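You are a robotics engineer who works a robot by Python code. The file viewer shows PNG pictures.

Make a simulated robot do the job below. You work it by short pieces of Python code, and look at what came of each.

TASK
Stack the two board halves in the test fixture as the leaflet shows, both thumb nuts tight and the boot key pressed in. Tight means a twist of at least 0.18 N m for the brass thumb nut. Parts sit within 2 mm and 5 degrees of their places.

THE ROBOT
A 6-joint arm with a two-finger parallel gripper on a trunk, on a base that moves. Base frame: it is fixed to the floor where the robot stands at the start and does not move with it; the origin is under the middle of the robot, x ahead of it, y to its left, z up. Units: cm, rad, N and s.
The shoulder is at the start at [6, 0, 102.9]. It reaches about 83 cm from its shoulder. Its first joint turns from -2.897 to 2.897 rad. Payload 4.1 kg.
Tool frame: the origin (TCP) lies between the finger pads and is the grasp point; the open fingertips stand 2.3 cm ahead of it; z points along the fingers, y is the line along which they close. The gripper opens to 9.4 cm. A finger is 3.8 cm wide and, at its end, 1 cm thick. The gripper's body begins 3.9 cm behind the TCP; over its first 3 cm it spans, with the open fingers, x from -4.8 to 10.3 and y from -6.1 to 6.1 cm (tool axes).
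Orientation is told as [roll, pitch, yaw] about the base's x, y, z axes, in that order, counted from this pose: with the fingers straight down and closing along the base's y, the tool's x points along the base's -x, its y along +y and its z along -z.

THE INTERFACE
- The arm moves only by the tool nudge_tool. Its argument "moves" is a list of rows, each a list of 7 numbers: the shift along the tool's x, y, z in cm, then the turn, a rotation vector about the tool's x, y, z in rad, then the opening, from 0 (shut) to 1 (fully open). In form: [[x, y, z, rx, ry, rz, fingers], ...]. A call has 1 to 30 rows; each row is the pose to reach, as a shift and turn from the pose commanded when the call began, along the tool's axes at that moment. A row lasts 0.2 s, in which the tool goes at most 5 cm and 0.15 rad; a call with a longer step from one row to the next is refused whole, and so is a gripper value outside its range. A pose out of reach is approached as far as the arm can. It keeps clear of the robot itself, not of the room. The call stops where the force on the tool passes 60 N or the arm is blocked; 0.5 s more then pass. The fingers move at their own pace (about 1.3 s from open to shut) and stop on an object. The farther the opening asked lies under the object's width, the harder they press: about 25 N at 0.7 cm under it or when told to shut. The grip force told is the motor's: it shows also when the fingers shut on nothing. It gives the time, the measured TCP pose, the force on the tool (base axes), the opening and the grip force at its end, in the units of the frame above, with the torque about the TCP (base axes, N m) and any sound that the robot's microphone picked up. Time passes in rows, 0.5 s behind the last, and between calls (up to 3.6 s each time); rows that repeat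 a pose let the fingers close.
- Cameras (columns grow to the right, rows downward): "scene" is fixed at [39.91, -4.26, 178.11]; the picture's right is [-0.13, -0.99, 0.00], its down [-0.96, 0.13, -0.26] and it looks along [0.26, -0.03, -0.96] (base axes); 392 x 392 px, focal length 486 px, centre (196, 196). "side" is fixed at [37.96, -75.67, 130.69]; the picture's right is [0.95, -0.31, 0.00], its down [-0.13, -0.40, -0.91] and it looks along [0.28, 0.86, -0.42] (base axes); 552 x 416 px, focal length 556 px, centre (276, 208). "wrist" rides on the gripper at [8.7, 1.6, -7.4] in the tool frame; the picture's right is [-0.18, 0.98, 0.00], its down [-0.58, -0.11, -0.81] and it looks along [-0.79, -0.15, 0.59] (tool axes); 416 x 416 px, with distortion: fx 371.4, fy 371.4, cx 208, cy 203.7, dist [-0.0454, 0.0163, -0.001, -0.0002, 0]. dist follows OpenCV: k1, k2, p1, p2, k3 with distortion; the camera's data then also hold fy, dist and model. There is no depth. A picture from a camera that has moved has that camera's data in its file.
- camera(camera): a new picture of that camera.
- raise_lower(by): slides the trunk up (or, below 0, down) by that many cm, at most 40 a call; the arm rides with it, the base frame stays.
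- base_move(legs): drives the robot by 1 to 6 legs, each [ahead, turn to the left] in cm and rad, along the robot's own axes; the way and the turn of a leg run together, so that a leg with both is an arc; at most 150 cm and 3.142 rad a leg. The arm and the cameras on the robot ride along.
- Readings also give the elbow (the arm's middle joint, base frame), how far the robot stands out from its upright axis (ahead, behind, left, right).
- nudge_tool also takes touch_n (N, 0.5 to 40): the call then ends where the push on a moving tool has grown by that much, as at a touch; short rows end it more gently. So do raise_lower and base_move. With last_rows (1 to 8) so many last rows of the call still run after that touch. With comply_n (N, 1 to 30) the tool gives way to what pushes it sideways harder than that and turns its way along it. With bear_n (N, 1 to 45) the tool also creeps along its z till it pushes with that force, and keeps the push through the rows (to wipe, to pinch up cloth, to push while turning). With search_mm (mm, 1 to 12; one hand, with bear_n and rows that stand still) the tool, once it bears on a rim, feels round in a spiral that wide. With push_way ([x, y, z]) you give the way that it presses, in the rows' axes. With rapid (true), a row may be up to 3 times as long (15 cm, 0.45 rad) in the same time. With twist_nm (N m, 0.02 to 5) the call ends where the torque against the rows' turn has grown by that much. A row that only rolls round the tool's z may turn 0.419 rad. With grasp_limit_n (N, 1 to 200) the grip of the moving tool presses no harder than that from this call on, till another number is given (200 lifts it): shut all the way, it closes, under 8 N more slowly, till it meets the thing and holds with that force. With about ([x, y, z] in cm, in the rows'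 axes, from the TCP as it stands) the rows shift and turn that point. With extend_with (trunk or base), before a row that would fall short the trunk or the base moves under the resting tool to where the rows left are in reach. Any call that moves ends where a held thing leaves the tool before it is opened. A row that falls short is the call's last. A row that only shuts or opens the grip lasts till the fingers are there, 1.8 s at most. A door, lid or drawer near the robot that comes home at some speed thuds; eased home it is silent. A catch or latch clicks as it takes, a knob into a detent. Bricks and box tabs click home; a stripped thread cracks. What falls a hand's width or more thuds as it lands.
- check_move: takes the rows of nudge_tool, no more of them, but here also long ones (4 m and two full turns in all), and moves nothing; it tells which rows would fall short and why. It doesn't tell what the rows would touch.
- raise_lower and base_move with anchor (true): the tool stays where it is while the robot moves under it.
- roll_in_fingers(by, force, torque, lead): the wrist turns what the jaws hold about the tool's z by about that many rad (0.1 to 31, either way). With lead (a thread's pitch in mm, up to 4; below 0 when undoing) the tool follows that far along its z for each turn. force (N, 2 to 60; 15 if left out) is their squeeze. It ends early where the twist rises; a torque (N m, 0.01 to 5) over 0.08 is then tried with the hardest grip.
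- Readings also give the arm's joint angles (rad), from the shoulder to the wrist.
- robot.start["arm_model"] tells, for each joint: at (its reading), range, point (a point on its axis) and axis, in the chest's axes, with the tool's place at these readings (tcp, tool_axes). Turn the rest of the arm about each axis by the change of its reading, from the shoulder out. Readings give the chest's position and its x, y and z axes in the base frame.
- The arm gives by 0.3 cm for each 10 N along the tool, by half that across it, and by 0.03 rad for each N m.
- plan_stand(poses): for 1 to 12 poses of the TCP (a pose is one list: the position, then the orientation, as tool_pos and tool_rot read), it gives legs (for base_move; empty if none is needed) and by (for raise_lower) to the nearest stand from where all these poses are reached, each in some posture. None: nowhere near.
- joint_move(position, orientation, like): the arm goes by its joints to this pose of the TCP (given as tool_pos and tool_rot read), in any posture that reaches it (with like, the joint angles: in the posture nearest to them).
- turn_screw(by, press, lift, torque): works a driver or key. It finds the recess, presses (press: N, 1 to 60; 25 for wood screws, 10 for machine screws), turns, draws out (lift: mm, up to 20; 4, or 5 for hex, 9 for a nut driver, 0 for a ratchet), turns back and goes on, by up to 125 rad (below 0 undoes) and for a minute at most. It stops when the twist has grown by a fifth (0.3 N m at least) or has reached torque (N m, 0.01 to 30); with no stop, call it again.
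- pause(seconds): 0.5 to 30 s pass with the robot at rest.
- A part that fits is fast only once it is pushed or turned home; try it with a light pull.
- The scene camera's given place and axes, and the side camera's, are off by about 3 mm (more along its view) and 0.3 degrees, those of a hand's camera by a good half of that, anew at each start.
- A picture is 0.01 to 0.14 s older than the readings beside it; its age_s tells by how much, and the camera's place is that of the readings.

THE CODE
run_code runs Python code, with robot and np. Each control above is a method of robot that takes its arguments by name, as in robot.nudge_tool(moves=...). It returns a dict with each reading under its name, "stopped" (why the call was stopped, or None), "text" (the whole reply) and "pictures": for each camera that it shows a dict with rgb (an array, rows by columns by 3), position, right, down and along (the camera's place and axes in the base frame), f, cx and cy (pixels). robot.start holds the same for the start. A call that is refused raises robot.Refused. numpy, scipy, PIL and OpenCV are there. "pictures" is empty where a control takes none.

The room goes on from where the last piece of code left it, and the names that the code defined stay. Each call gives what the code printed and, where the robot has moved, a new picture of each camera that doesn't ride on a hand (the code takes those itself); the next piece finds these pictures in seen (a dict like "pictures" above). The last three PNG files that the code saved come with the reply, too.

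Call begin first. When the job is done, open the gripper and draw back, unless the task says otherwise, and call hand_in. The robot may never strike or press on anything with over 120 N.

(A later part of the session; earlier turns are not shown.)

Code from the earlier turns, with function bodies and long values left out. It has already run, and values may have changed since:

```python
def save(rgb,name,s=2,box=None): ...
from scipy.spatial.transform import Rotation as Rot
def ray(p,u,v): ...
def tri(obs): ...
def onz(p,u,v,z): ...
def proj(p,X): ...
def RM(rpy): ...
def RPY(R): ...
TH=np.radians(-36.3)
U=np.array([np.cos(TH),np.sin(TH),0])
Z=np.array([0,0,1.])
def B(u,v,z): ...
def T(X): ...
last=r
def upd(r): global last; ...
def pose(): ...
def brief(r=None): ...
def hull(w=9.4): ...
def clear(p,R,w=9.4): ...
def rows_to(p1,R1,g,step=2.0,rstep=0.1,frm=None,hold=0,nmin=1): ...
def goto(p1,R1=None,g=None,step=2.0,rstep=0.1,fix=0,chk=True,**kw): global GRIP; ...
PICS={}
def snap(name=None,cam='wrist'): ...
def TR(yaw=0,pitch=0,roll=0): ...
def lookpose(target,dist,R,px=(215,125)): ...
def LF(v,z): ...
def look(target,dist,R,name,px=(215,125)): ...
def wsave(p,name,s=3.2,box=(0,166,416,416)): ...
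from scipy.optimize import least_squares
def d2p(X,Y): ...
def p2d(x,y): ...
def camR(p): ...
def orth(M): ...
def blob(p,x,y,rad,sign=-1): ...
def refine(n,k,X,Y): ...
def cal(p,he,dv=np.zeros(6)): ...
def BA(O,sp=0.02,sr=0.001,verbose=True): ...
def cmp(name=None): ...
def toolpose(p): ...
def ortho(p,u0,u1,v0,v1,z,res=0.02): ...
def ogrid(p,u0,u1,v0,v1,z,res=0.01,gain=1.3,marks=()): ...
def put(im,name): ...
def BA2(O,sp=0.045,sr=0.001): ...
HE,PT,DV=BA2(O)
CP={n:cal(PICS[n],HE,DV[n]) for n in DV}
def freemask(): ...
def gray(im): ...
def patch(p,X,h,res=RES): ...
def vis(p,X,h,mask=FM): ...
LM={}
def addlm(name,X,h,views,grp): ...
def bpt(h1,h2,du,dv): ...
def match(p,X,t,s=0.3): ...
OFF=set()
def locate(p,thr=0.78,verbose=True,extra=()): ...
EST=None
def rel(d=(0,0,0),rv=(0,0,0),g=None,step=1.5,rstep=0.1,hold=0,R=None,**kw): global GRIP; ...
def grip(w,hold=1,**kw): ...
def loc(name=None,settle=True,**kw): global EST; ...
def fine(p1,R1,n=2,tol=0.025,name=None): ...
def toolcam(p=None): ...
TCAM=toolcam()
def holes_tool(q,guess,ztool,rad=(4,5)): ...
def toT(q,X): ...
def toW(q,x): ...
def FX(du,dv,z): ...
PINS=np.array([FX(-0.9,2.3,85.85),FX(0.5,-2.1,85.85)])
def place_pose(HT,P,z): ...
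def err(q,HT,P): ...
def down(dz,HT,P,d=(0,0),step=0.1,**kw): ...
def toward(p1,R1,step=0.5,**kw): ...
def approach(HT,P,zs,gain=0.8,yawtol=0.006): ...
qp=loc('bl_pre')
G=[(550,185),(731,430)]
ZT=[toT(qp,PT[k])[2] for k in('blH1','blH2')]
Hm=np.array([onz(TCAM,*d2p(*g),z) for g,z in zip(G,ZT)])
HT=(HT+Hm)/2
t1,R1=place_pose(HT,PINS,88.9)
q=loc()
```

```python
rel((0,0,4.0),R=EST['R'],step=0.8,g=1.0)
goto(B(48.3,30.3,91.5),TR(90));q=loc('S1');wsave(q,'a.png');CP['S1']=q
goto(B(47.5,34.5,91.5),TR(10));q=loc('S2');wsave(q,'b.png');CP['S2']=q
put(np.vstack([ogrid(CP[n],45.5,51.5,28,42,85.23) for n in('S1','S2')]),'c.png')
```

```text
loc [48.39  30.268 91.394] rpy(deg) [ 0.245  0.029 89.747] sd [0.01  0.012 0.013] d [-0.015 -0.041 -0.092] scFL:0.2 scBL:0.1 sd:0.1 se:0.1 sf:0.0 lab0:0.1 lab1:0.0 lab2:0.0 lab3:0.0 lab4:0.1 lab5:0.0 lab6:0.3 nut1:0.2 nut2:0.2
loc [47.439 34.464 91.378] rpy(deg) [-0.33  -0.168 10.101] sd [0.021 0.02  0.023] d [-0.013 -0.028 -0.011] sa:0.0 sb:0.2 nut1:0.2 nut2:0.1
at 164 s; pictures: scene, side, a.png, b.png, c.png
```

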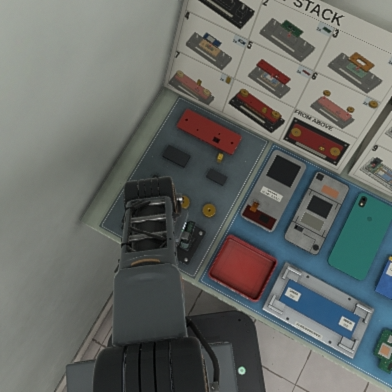

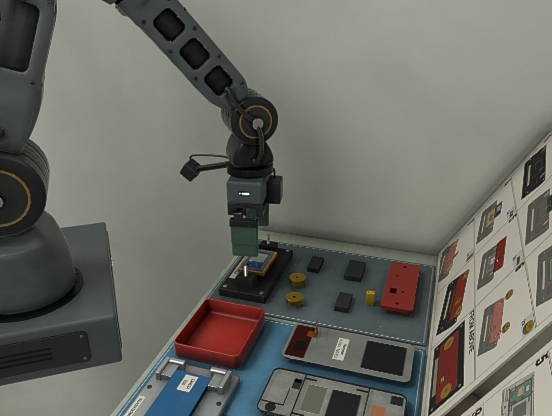

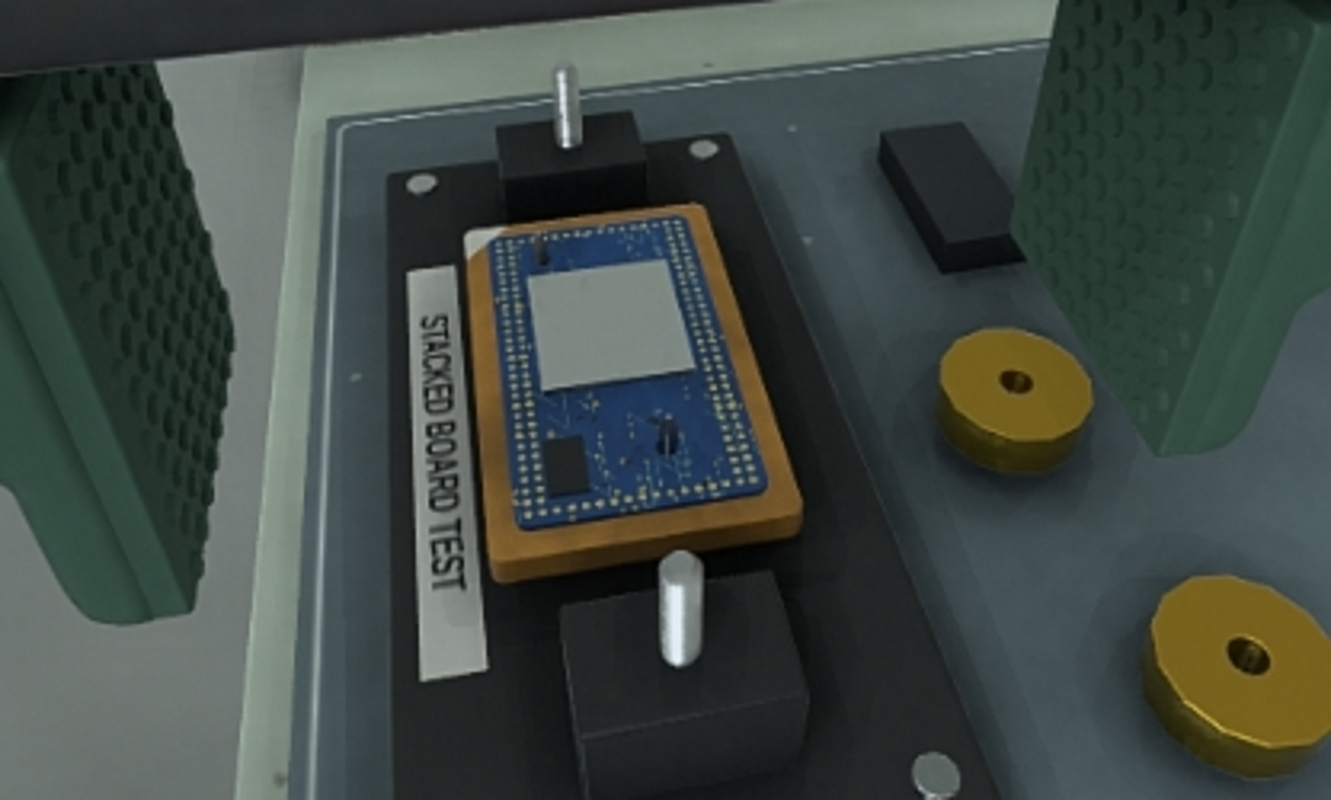

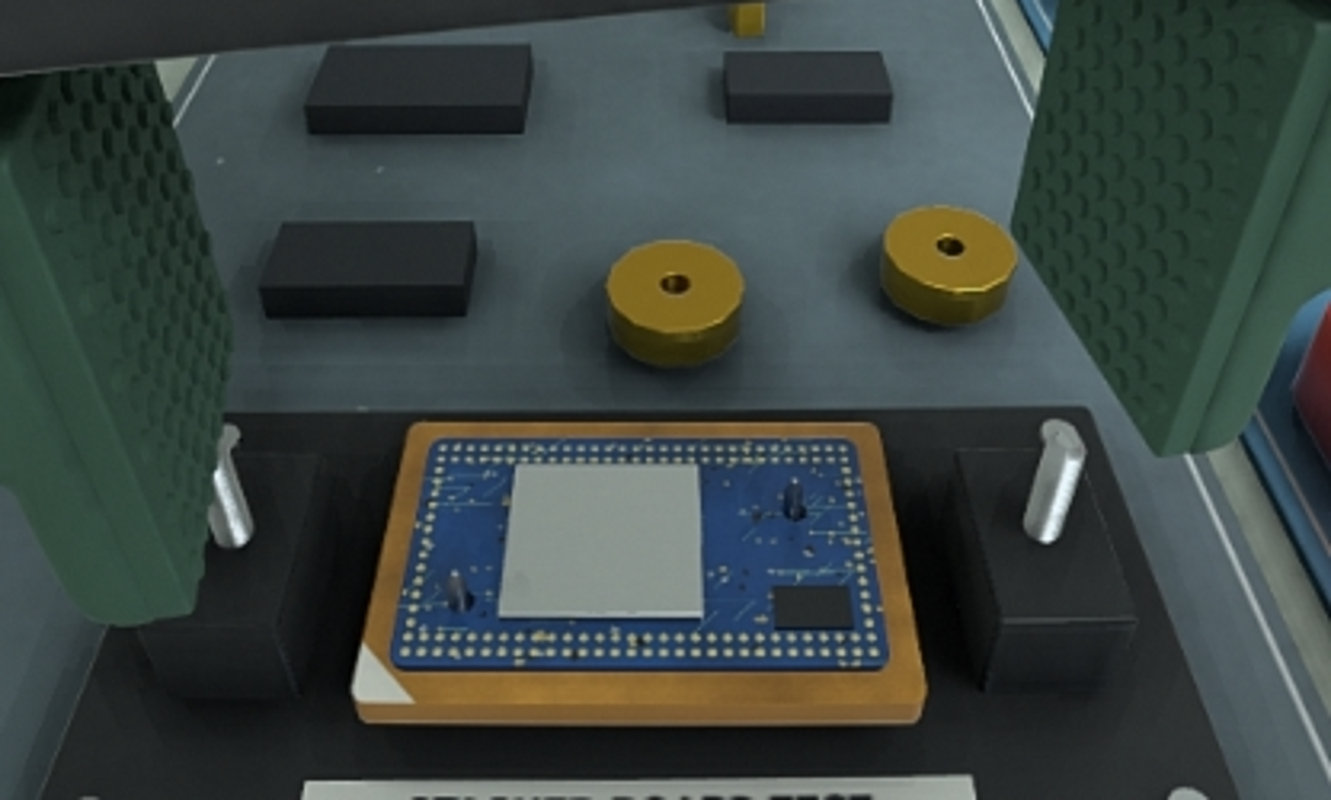

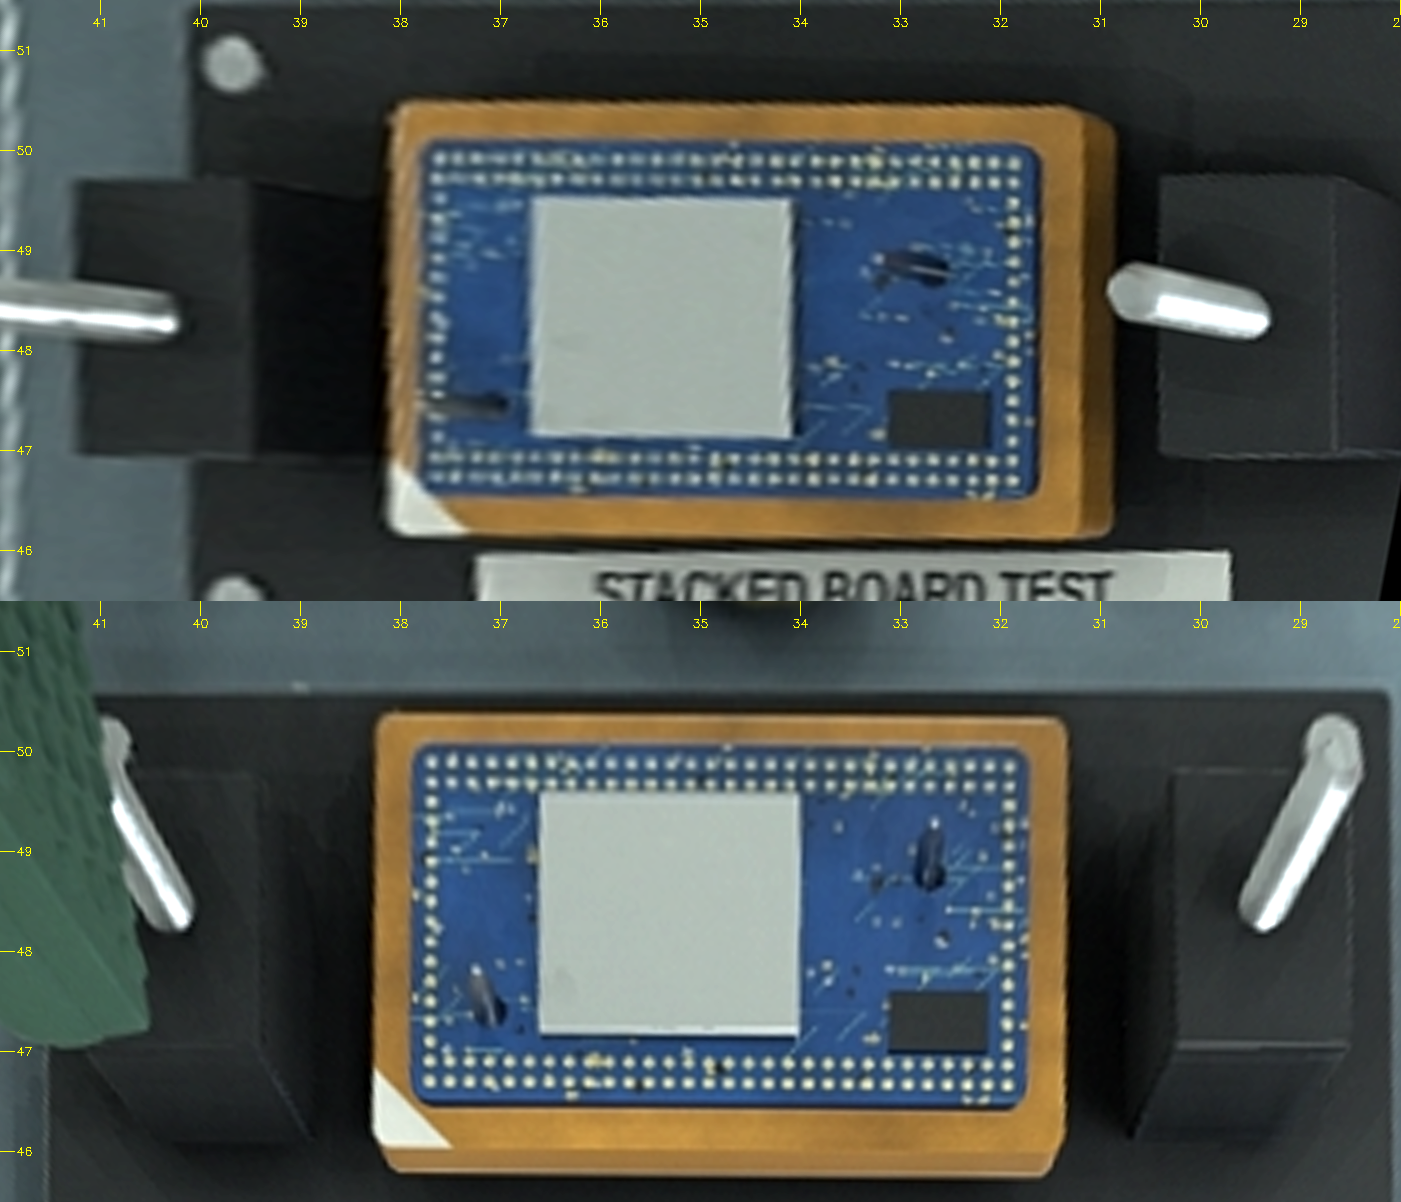

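```python
for xy in [(893,68),(1160,430),(1331,650)]: print(T(onz(CP['P4'],*d2p(*xy),82.2)))
def addfrom(name,q,xy,z,h,grp):
    X=onz(q,*d2p(*xy),z);g=gray(patch(q,X,h));LM[name]=dict(X=X,h=h,t=((g-g.mean())/g.std()).astype(np.float32),grp=grp,n=1);print(name,T(X))
q1=CP['S1']
addfrom('matC',q1,(340,127),82.253,0.45,'mat');addfrom('gpadC',q1,(963,123),83.15,0.4,'mat');addfrom('sg',q1,(280,779),82.2,0.24,'mat');addfrom('sh',q1,(707,64),82.2,0.24,'mat')
RCn=(PT['redH1']+PT['redH2'])/2;d=T(PT['redH1']-PT['redH2']);RA=np.arctan2(-d[0],d[1]);print(T(RCn),np.degrees(RA))
tg=RCn-0.03*U
goto(B(60,35,92),TR(90),g=5.7/9.4)
goto(tg+Z*7,TR(90+np.degrees(RA)));q=loc()
q=toward(tg+Z*4.5,TR(90+np.degrees(RA)));wsave(q,'a.png');print(clear(q['t']-2.8*Z,q['R'],5.7));print(last['joint angles'])
```

```text
[76.419 51.264 82.2  ]
[77.256 36.699 82.2  ]
[77.729 31.499 82.2  ]
matC [43.259 46.272 82.253]
gpadC [57.547 42.253 83.15 ]
sg [42.852 30.418 82.2  ]
sh [52.658 47.368 82.2  ]
[71.085 36.882 83.747] 0.08585474768928032
loc [71.089 36.851 90.845] rpy(deg) [ 0.123 -0.045 90.025] sd [0.018 0.02  0.026] d [-0.123 -0.033 -0.018] sa:0.2 redH1:0.2 redh1:0.1
loc [71.068 36.959 88.228] rpy(deg) [ 0.066 -0.113 90.025] sd [0.015 0.014 0.025] d [-0.056 -0.035  0.001] redH1:0.2 redh1:0.1 redh2:0.1
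{'wall': np.float64(8.5), 'leaf': np.float64(1.0), 'table': np.float64(0.4)}
[0.22, 0.829, 0.0, 1.321, 0.002, 0.993, -1.161]
at 172 s; pictures: scene, side, a.png
```

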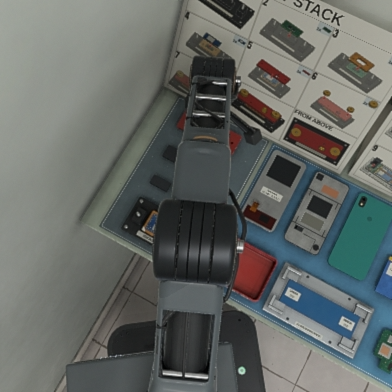

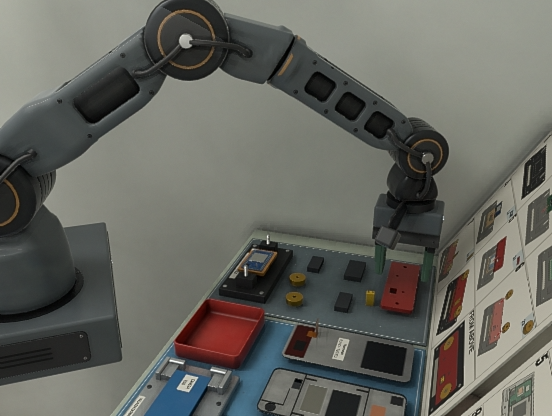

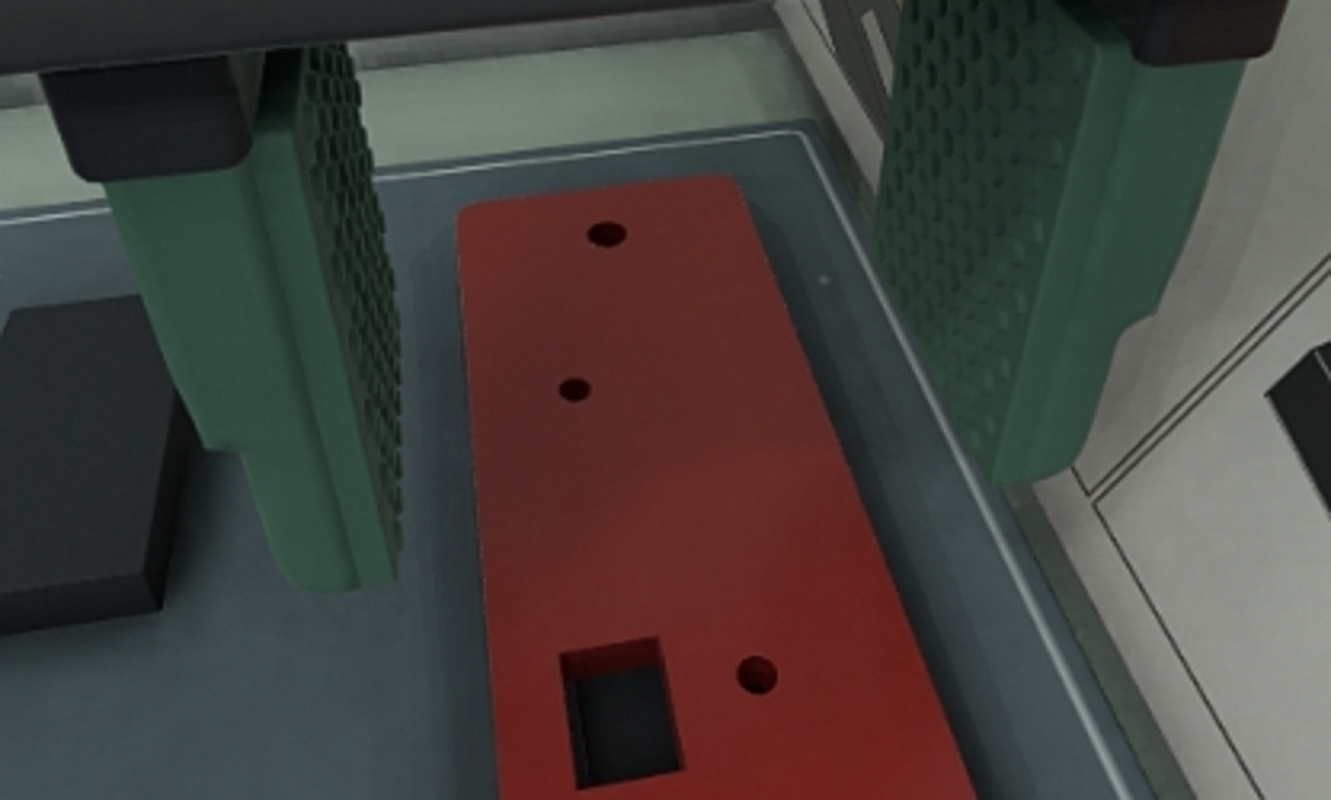

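```python
q=toward(tg+Z*2.8,TR(90+np.degrees(RA)),step=0.3)
d=T(tg-q['t']);rel((d[0]*.5,d[1]*.3,85.42-T(q['t'])[2]),R=q['R'],step=0.25,hold=1);qp=loc('red_pre');brief();wsave(qp,'a.png')
grip(0,grasp_limit_n=18,hold=3);brief();OFF.add('red')
q=loc('red_held');brief()
wsave(q,'b.png')
```

```text
loc [71.031 36.825 86.548] rpy(deg) [ 0.112 -0.041 90.059] sd [0.017 0.015 0.026] d [-0.013 -0.081 -0.099] redH1:0.1 redh1:0.1 redh2:0.0
loc [71.093 36.852 85.385] rpy(deg) [ 0.065 -0.09  90.022] sd [0.016 0.015 0.023] d [-0.063 -0.015 -0.071] redH1:0.1 redh1:0.1 redh2:0.1
t 175.6 uvz [71.151 36.954 85.5  ] rpy [ 0.002 -0.002  1.573] F [-0.2, 0.7, 0.5] M [-0.02, 0.01, -0.05] w 5.72 gf 0.1 stop None
t 177.8 uvz [71.153 36.968 85.48 ] rpy [-0.004  0.005  1.569] F [-0.1, -0.4, -0.4] M [-0.01, -0.06, 0.0] w 4.58 gf 15.3 stop None
no marks
t 178.3 uvz [71.153 36.968 85.48 ] rpy [-0.004  0.005  1.569] F [0.3, 0.1, 0.3] M [0.04, -0.01, -0.03] w 4.58 gf 15.0 stop None
at 178 s; pictures: scene, side, a.png, b.png
```

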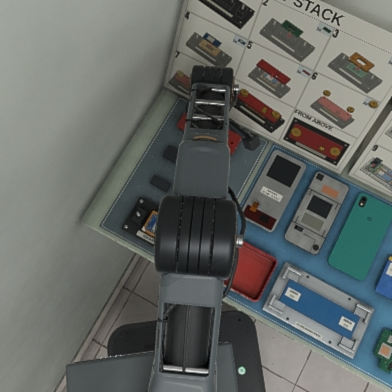

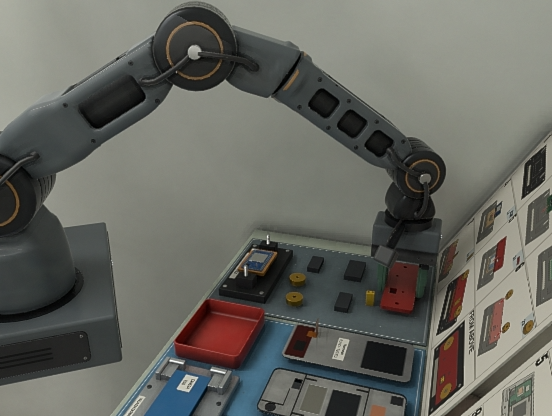

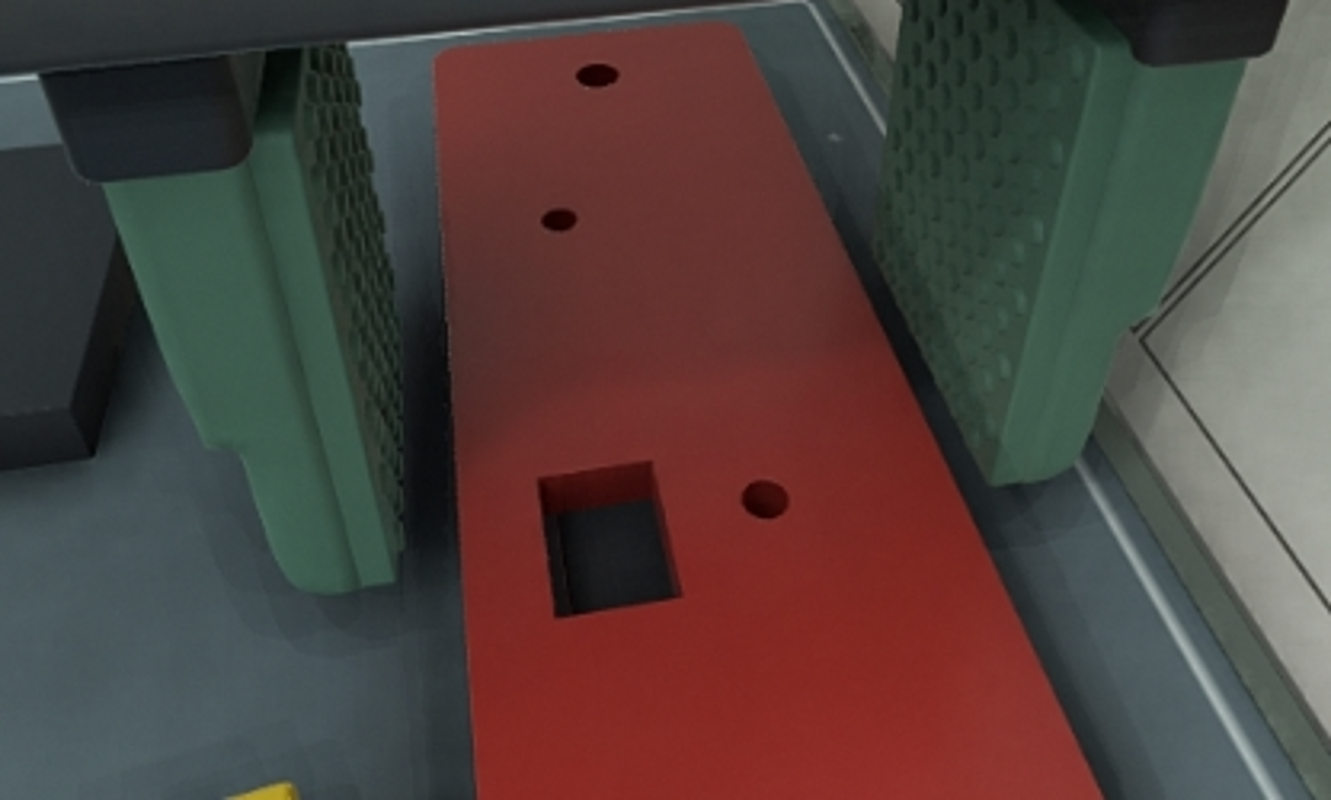

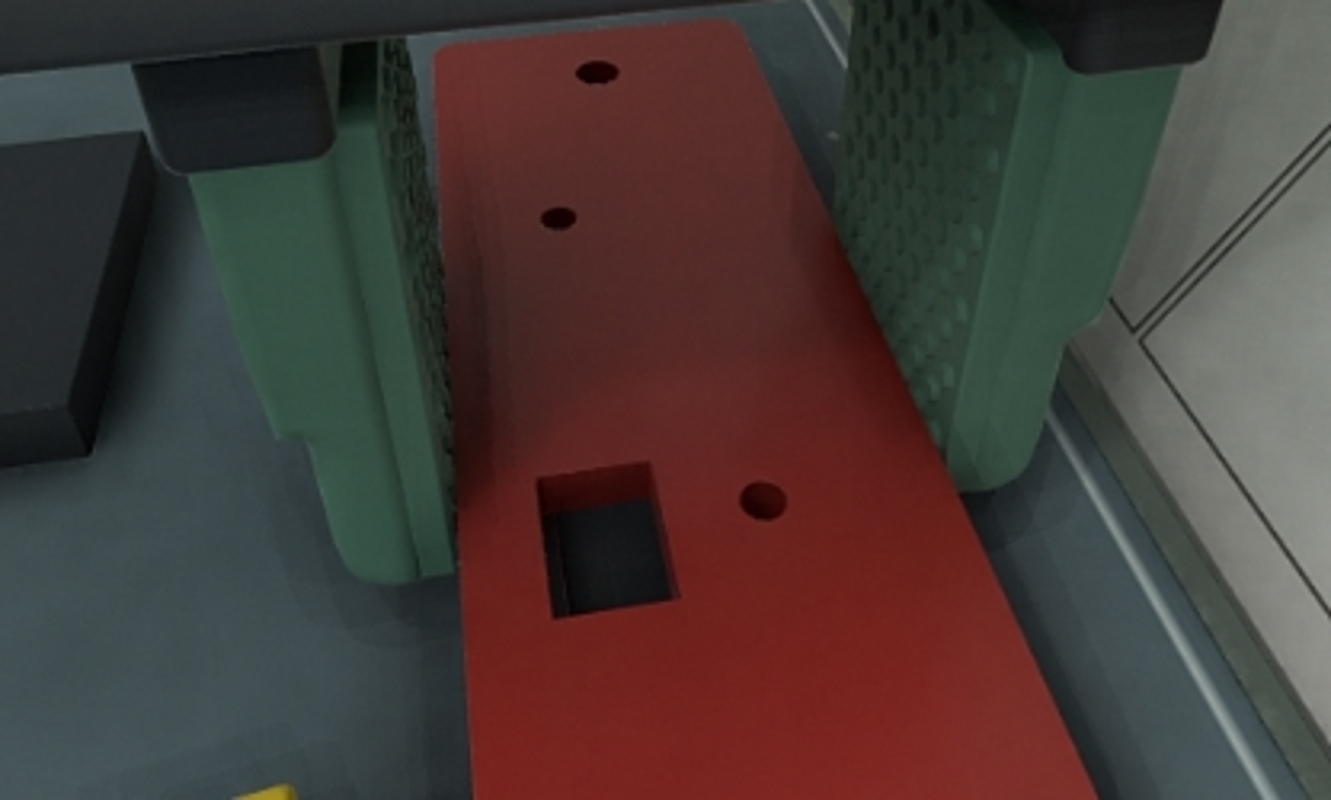

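```python
rel((0,0,1.5),step=0.4);rel((-1,0,4.6),step=1);brief()
q=loc('red_up',verbose=False)
def fitplate(q,verbose=True):
    M=np.array([(0,5.4),(-.9,2.3),(.5,-2.1)]);G=[(597,72),(558,218),(763,500)]
    px=[blob(q,*d2p(*g),r_) for g,r_ in zip(G,(6.5,5.5,7.5))]
    def pts(a,M): return a[:3]+np.c_[-M[:,1],-M[:,0],0*M[:,0]]@Rot.from_rotvec(a[3:]).as_matrix().T
    f=lambda a:np.r_[((proj(TCAM,pts(a,M))-px)/0.12).ravel(),(a[2]-1.64)/0.025,a[3:5]/0.006]
    s=least_squares(f,[0,0,1.64,0,0,0]);a=s.x
    if verbose: print([np.round(p2d(*x),1) for x in px],a[:3],np.degrees(a[3:]),s.fun.round(1))
    return pts(a,np.array([(0,5.4),(0,-5.4)]))
for n in('red_pre','red_held','red_up'): print(fitplate(PICS[n]))
HT=fitplate(q,False)
STUDS=np.array([FX(0,5.4,87.15),FX(0,-5.4,87.15)]);print(T(STUDS))
t1,R1=place_pose(HT,STUDS,89.8);print(T(t1),np.degrees(RPY(R1)[2]-TH))
goto(t1,R1);q=loc();print(T(toW(q,HT)-STUDS));print(fitplate(q));wsave(q,'a.png')
```

```text
t 180.8 uvz [69.988 36.882 91.64 ] rpy [-0.003  0.003  1.572] F [0.3, -1.1, -1.0] M [0.0, 0.05, 0.03] w 4.58 gf 15.4 stop None
[array([597.4,  75.8]), array([559.3, 220.4]), array([764.9, 500.1])] [-0.037  0.002  1.645] [-0.027  0.118 -0.124] [-0.1  0.1  0.2 -0.1 -0.1  0.   0.2 -0.1  0.3]
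[[-5.437  0.014  1.656]
 [ 5.363 -0.01   1.634]]
[array([597.3,  72.9]), array([558.7, 218.8]), array([763. , 501.5])] [-0.033  0.015  1.637] [-0.073 -0.324  0.03 ] [-0.3 -0.   0.4 -0.2 -0.1  0.1 -0.1 -0.2 -0.9]
[[-5.433  0.012  1.607]
 [ 5.366  0.018  1.668]]
[array([597.3,  72.9]), array([558.6, 218.8]), array([763. , 501.5])] [-0.031  0.015  1.635] [-0.063 -0.32   0.03 ] [-0.2 -0.1  0.3 -0.1 -0.1  0.1 -0.2 -0.2 -0.9]
[[-5.431  0.013  1.605]
 [ 5.369  0.018  1.665]]
[[48.305 40.236 87.15 ]
 [48.328 29.436 87.15 ]]
[48.332 34.805 91.435] 90.15031836395492
loc [48.396 34.741 91.372] rpy(deg) [-0.046 -0.108 89.933] sd [0.015 0.013 0.02 ] d [-0.019  0.    -0.077] sb:0.1 sf:0.1 nut1:0.0
[[ 0.085 -0.061  2.628]
 [ 0.045 -0.061  2.547]]
[array([597.3,  73.2]), array([558.6, 218.8]), array([762.9, 501.6])] [-0.031  0.016  1.636] [-0.118 -0.282  0.042] [-0.3  0.1  0.4 -0.3 -0.1  0.2 -0.2 -0.3 -0.8]
[[-5.431  0.012  1.609]
 [ 5.369  0.02   1.662]]
at 184 s; pictures: scene, side, a.png
```

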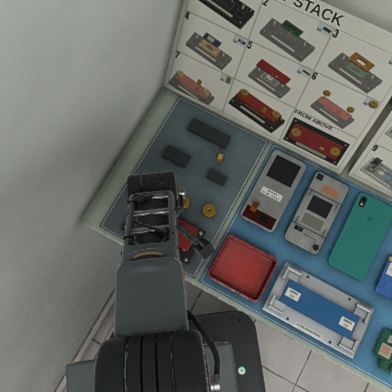

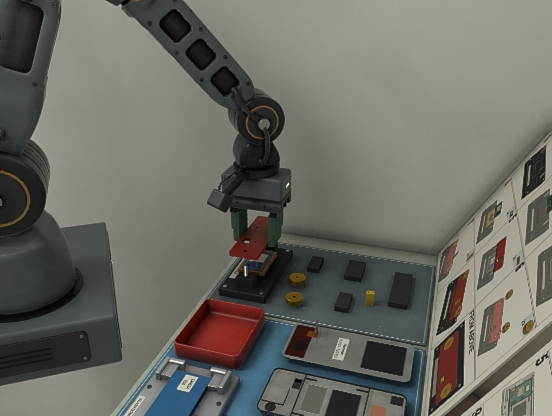

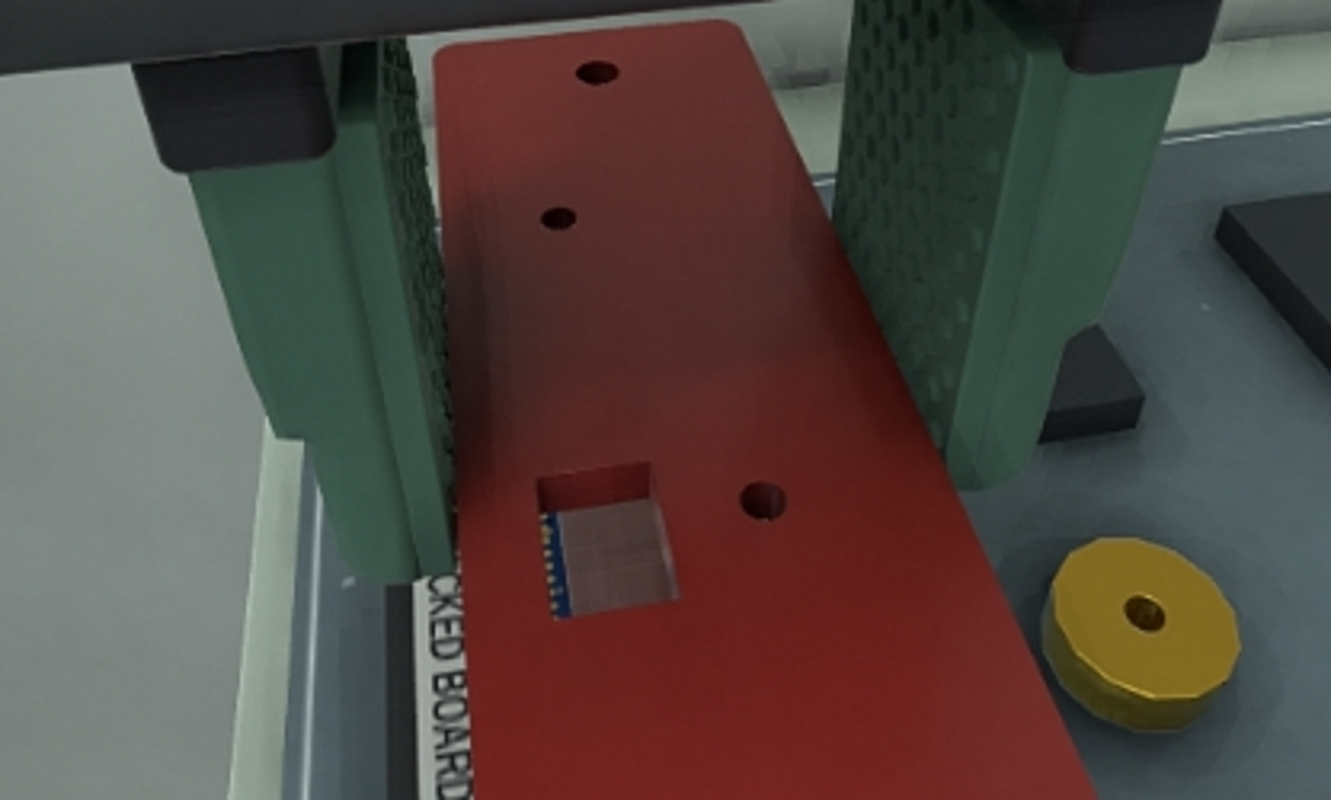

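```python
q=approach(HT,STUDS,[89.0,88.5,88.2,87.98]);loc(settle=False);wsave(q,'a.png')
```

```text
z 88.861 err [-0.109 -0.112 -0.059 -0.113] yaw 0.27 rp [ 0.011 -0.11 ] F [0.3, -0.3, -0.4]
z 88.515 err [-0.035  0.045  0.013  0.045] yaw 0.26 rp [-0.051 -0.099] F [0.0, 0.5, -0.8]
z 88.194 err [-0.069  0.002 -0.023  0.002] yaw 0.24 rp [-0.041 -0.084] F [0.5, -0.2, -1.4]
z 88.008 err [ 0.087 -0.025  0.142 -0.025] yaw 0.29 rp [ 0.012 -0.052] F [-1.7, 0.5, -0.8]
loc [48.217 34.828 89.644] rpy(deg) [ 0.012 -0.053 89.859] sd [0.03  0.012 0.032] d [-0.024  0.012 -0.005] sb:0.2 nut1:0.1
at 189 s; pictures: scene, side, a.png
```

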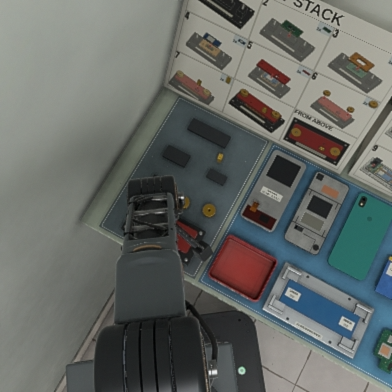

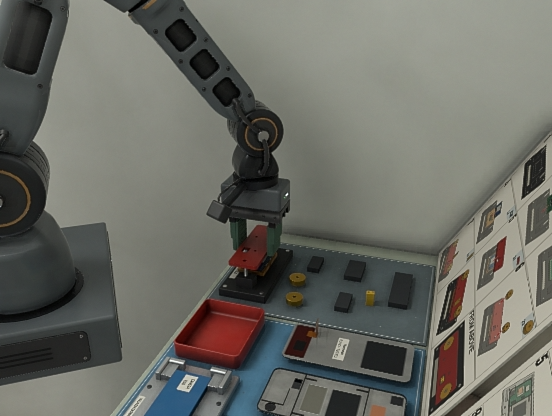

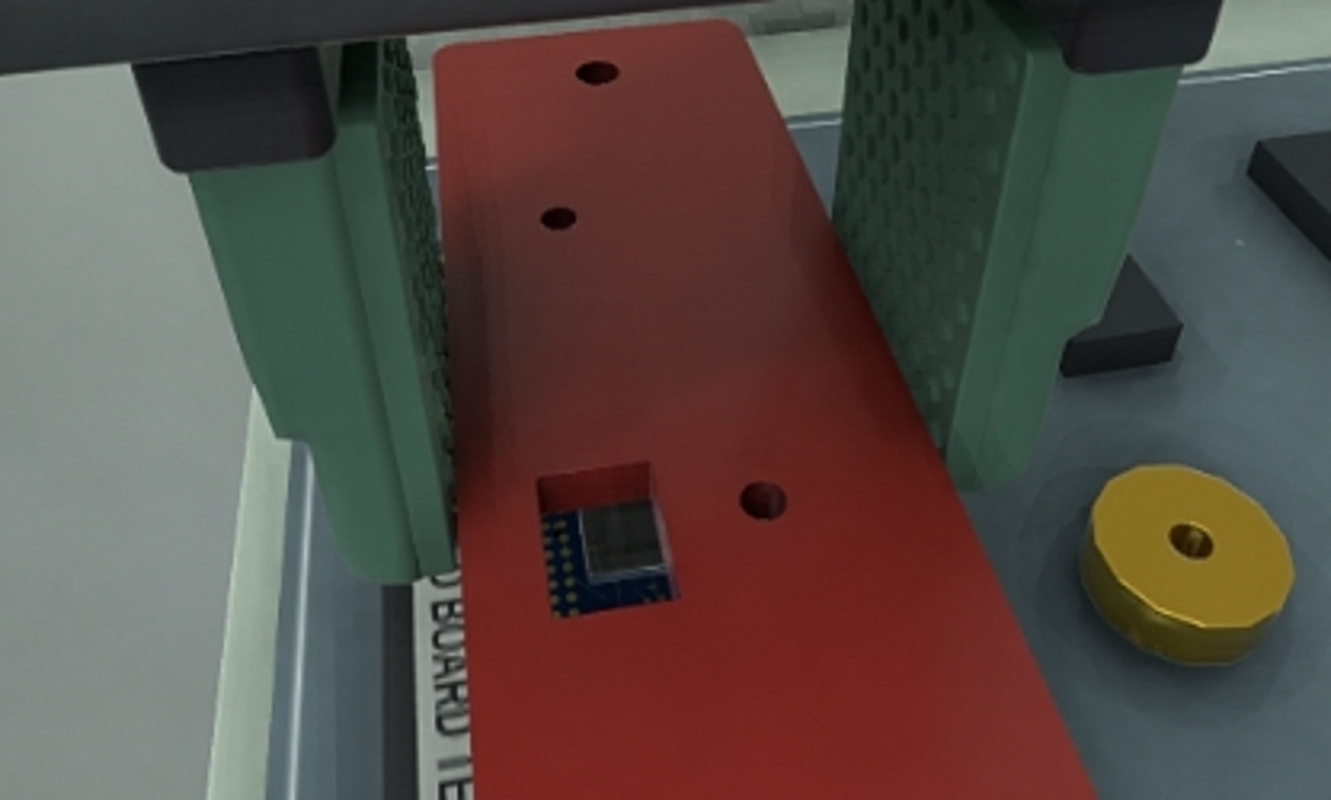

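```python
for i,dv in enumerate(np.arange(-3.9,4,0.65)):
    addlm(f'lf{i}',FX(-3.1,dv,83.655),0.38,['F3','S1','F1'],'fix')
q=loc();print(err(q,HT,STUDS))
```

```text
loc [48.209 34.807 89.648] rpy(deg) [-0.021 -0.054 89.919] sd [0.008 0.011 0.016] d [-0.043  0.    -0.001] sb:0.1 nut1:0.1 lf4:0.1 lf5:0.1 lf6:0.1
(array([[ 0.1  , -0.004, -0.898],
       [ 0.144, -0.005, -0.827]]), np.float64(0.004031265751326174), np.float64(88.01257478108472))
at 190 s; pictures: scene, side
```

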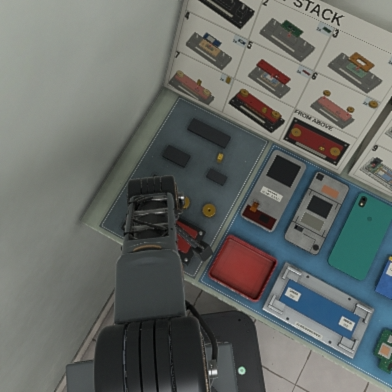

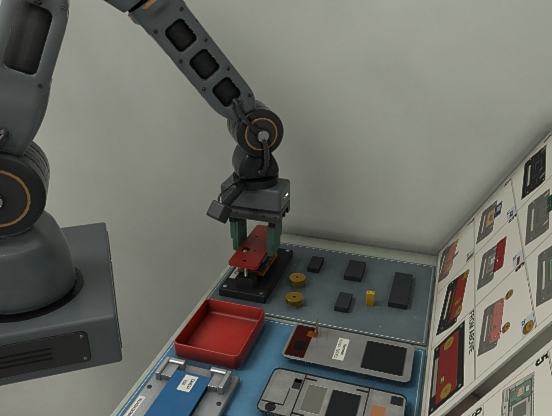

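```python
def settle_xy(HT,P,zmin,tol=0.05,n=6):
    q=EST
    for i in range(n):
        e,da,z0=err(q,HT,P);m=e.mean(0)[:2]
        if np.hypot(*m)<tol: return True
        dz=0.1 if z0-0.12>zmin else -0.35
        q=down(dz,HT,P,d=m*0.6,step=0.2)
    return False
ok=settle_xy(HT,STUDS,87.8);print(ok)
if ok:
    for i in range(4):
        q=down(0.2,HT,STUDS)
        if last['mean force'][2]>1.5: break
wsave(EST,'a.png')
```

```text
z 87.945 err [-0.046  0.016 -0.007  0.016] yaw 0.2 rp [-0.029 -0.106] F [-0.419  0.064 -0.8  ] [ 0.218 -0.398 -1.24 ] M [-0.01 -0.02  0.02]
True
z 87.704 err [-0.047 -0.    -0.006 -0.001] yaw 0.22 rp [-0.054 -0.084] F [-0.086 -0.559 -1.5  ] [-0.05  -0.186 -1.02 ] M [-0.038 -0.016  0.01 ]
z 87.57 err [-0.016 -0.042  0.02  -0.042] yaw 0.19 rp [ 0.024 -0.068] F [ 0.038 -0.22  -0.4  ] [-0.127  0.055 -0.71 ] M [-0.02  0.01  0.03]
z 87.316 err [-0.017 -0.065  0.029 -0.065] yaw 0.25 rp [-0.05  -0.096] F [-0.258  0.183 -0.6  ] [ 0.192 -0.008 -0.51 ] M [-0.02  0.01 -0.01]
z 87.198 err [-0.02  -0.064  0.019 -0.064] yaw 0.21 rp [ 0.006 -0.086] F [ 1.576 -0.456  0.   ] [ 0.176  0.216 -0.97 ] M [-0.024 -0.018  0.02 ]
at 196 s; pictures: scene, side, a.png
```

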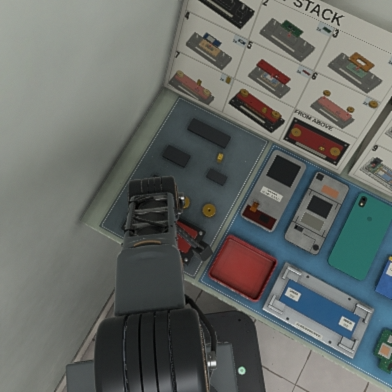

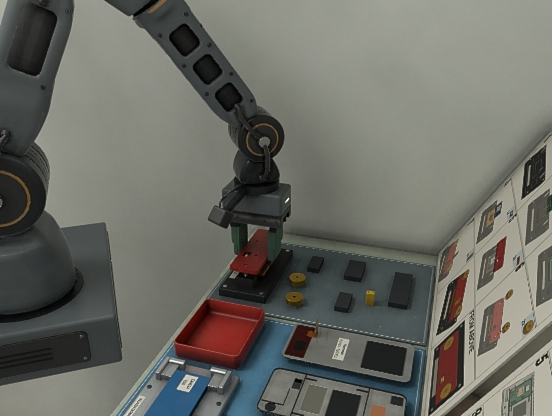

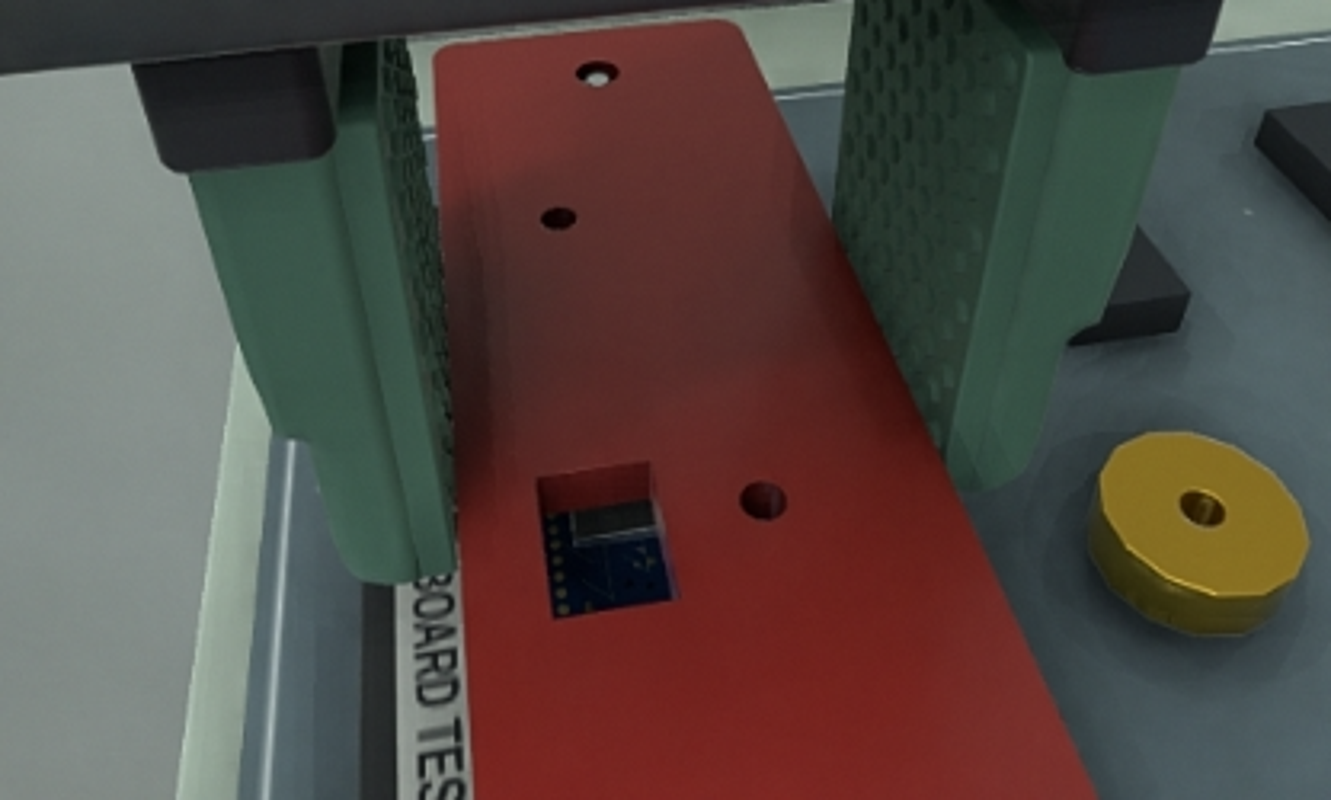

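```python
q=down(0.5,HT,STUDS,d=(0,-0.02))
q=down(0.45,HT,STUDS)
for i in range(6):
    if last['mean force'][2]>1.5: break
    q=down(0.13,HT,STUDS)
wsave(EST,'a.png');print(last['text'])
```

```text
z 86.668 err [-0.006 -0.005  0.037 -0.005] yaw 0.23 rp [-0.047 -0.117] F [-0.14   0.021  0.3  ] [-0.053  0.123 -0.85 ] M [-0.008 -0.006  0.01 ]
z 86.21 err [-0.048  0.039 -0.005  0.039] yaw 0.22 rp [-0.068 -0.104] F [-0.263 -0.317 -1.4  ] [-0.147 -0.121 -0.47 ] M [-0.002 -0.014  0.01 ]
z 86.069 err [-0.047  0.038 -0.005  0.038] yaw 0.22 rp [-0.024 -0.126] F [ 0.495 -0.505 -0.5  ] [ 0.145 -0.079 -1.18 ] M [ 0.026 -0.018  0.01 ]
z 85.977 err [-0.048  0.042 -0.007  0.042] yaw 0.22 rp [-0.067  0.038] F [ 0.479 -0.145  0.3  ] [0.43  0.192 0.88 ] M [-0.119 -0.075  0.01 ]
z 85.962 err [-0.05   0.041 -0.006  0.041] yaw 0.23 rp [-0.136  0.005] F [-0.183 -0.258  2.6  ] [-0.383  0.066  3.16 ] M [-0.159 -0.054 -0.01 ]
time: 203.3
tool_pos: [59.49, -0.54, 87.61]
tool_rot: [-0.002, 0.001, 0.936]
wrist_force: [0.5, 0.2, 2.1]
mean force: [-0.27, 0.28, 3.16]
ft_torque: [-0.16, 0.05, -0.01]
grip_width: 4.58
gripper_force: 14.8
joint angles: [0.014, 0.316, 0.0, 2.246, -0.003, 0.579, -0.949]
elbow: [38.28, -0.4, 131.43]
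trunk travel left (down, up): [-45.9, 13.1]
robot x, y, heading: [18.49, 0.19, 0.0]
stands out: [46.1, 25.8, 27.5, 26.8]
chest position: [18.91, -0.07, 102.81]
chest axes: [[1.0, -0.0021, 0.0001], [0.0021, 1.0, -0.0001], [-0.0001, 0.0001, 1.0]]
at 203 s; pictures: scene, side, a.png
```

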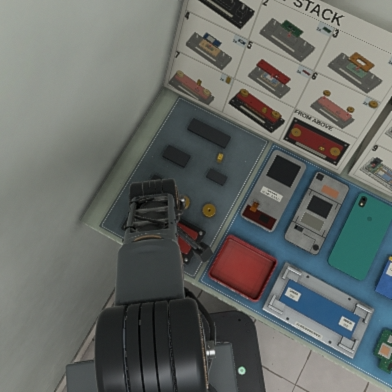

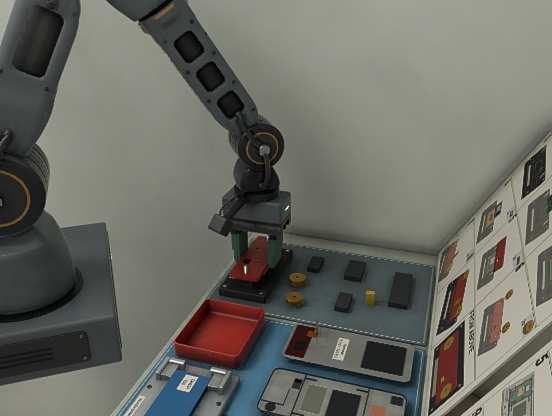

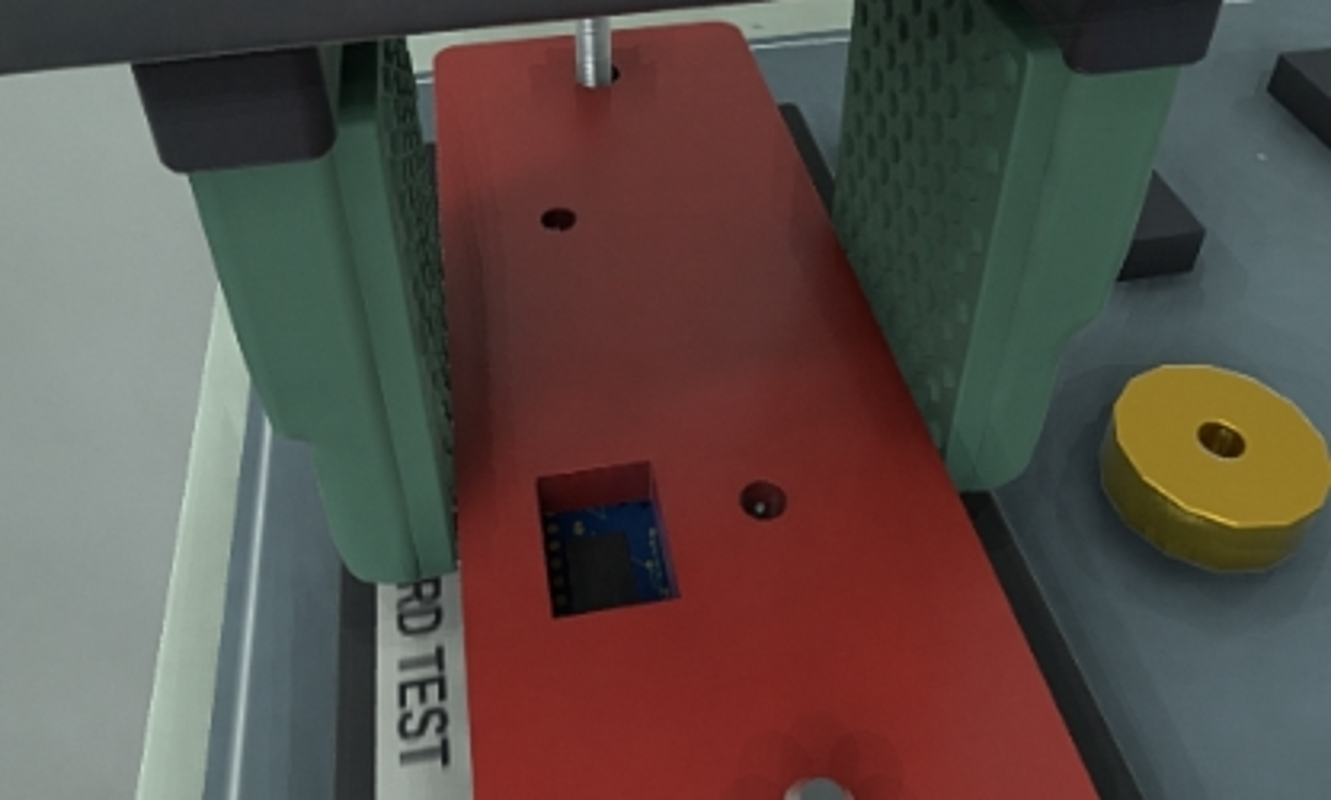

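```python
grip(6.0,hold=2);rel((0,0,3.8),R=EST['R'],step=0.8,g=1.0)
goto(B(48.3,30.3,92),TR(90));q=loc('S3');wsave(q,'a.png');CP['S3']=q
goto(B(46,34.5,92.5),TR(10));q=loc('S4');wsave(q,'b.png');CP['S4']=q
put(np.vstack([ogrid(CP['S3'],45.5,51.5,28,42,85.96),ogrid(CP['S3'],53,58.5,26,40,83.586)]),'c.png')
```

```text
loc [48.069 30.252 91.995] rpy(deg) [-0.11   0.001 89.943] sd [0.009 0.011 0.014] d [ 0.076 -0.008 -0.006] scFL:0.1 sd:0.1 se:0.1 sf:0.0 lab0:0.1 lab1:0.0 lab2:0.0 lab3:0.1 lab4:0.1 lab5:0.0 lab6:0.3 nut1:0.1 nut2:0.2 matC:0.2 gpadC:0.0 sh:0.2 lf0:0.3 lf1:0.4 lf2:0.1 lf3:0.1 lf4:0.0 lf5:0.0 lf6:0.0 lf7:0.0 lf8:0.0 lf9:0.1 lf10:0.1 lf11:0.2 lf12:0.1
loc [46.18  34.503 92.506] rpy(deg) [ 0.201 -0.083 10.103] sd [0.007 0.01  0.014] d [-0.025 -0.061 -0.005] scFL:0.2 scFR:0.0 sa:0.2 sb:0.2 lab2:0.1 lab3:0.0 lab4:0.0 lab5:0.1 lab6:0.1 nut1:0.3 nut2:0.1 gpadC:0.5 lf0:0.1 lf1:0.4 lf2:0.2 lf3:0.2 lf4:0.1
at 211 s; pictures: scene, side, a.png, b.png, c.png
```

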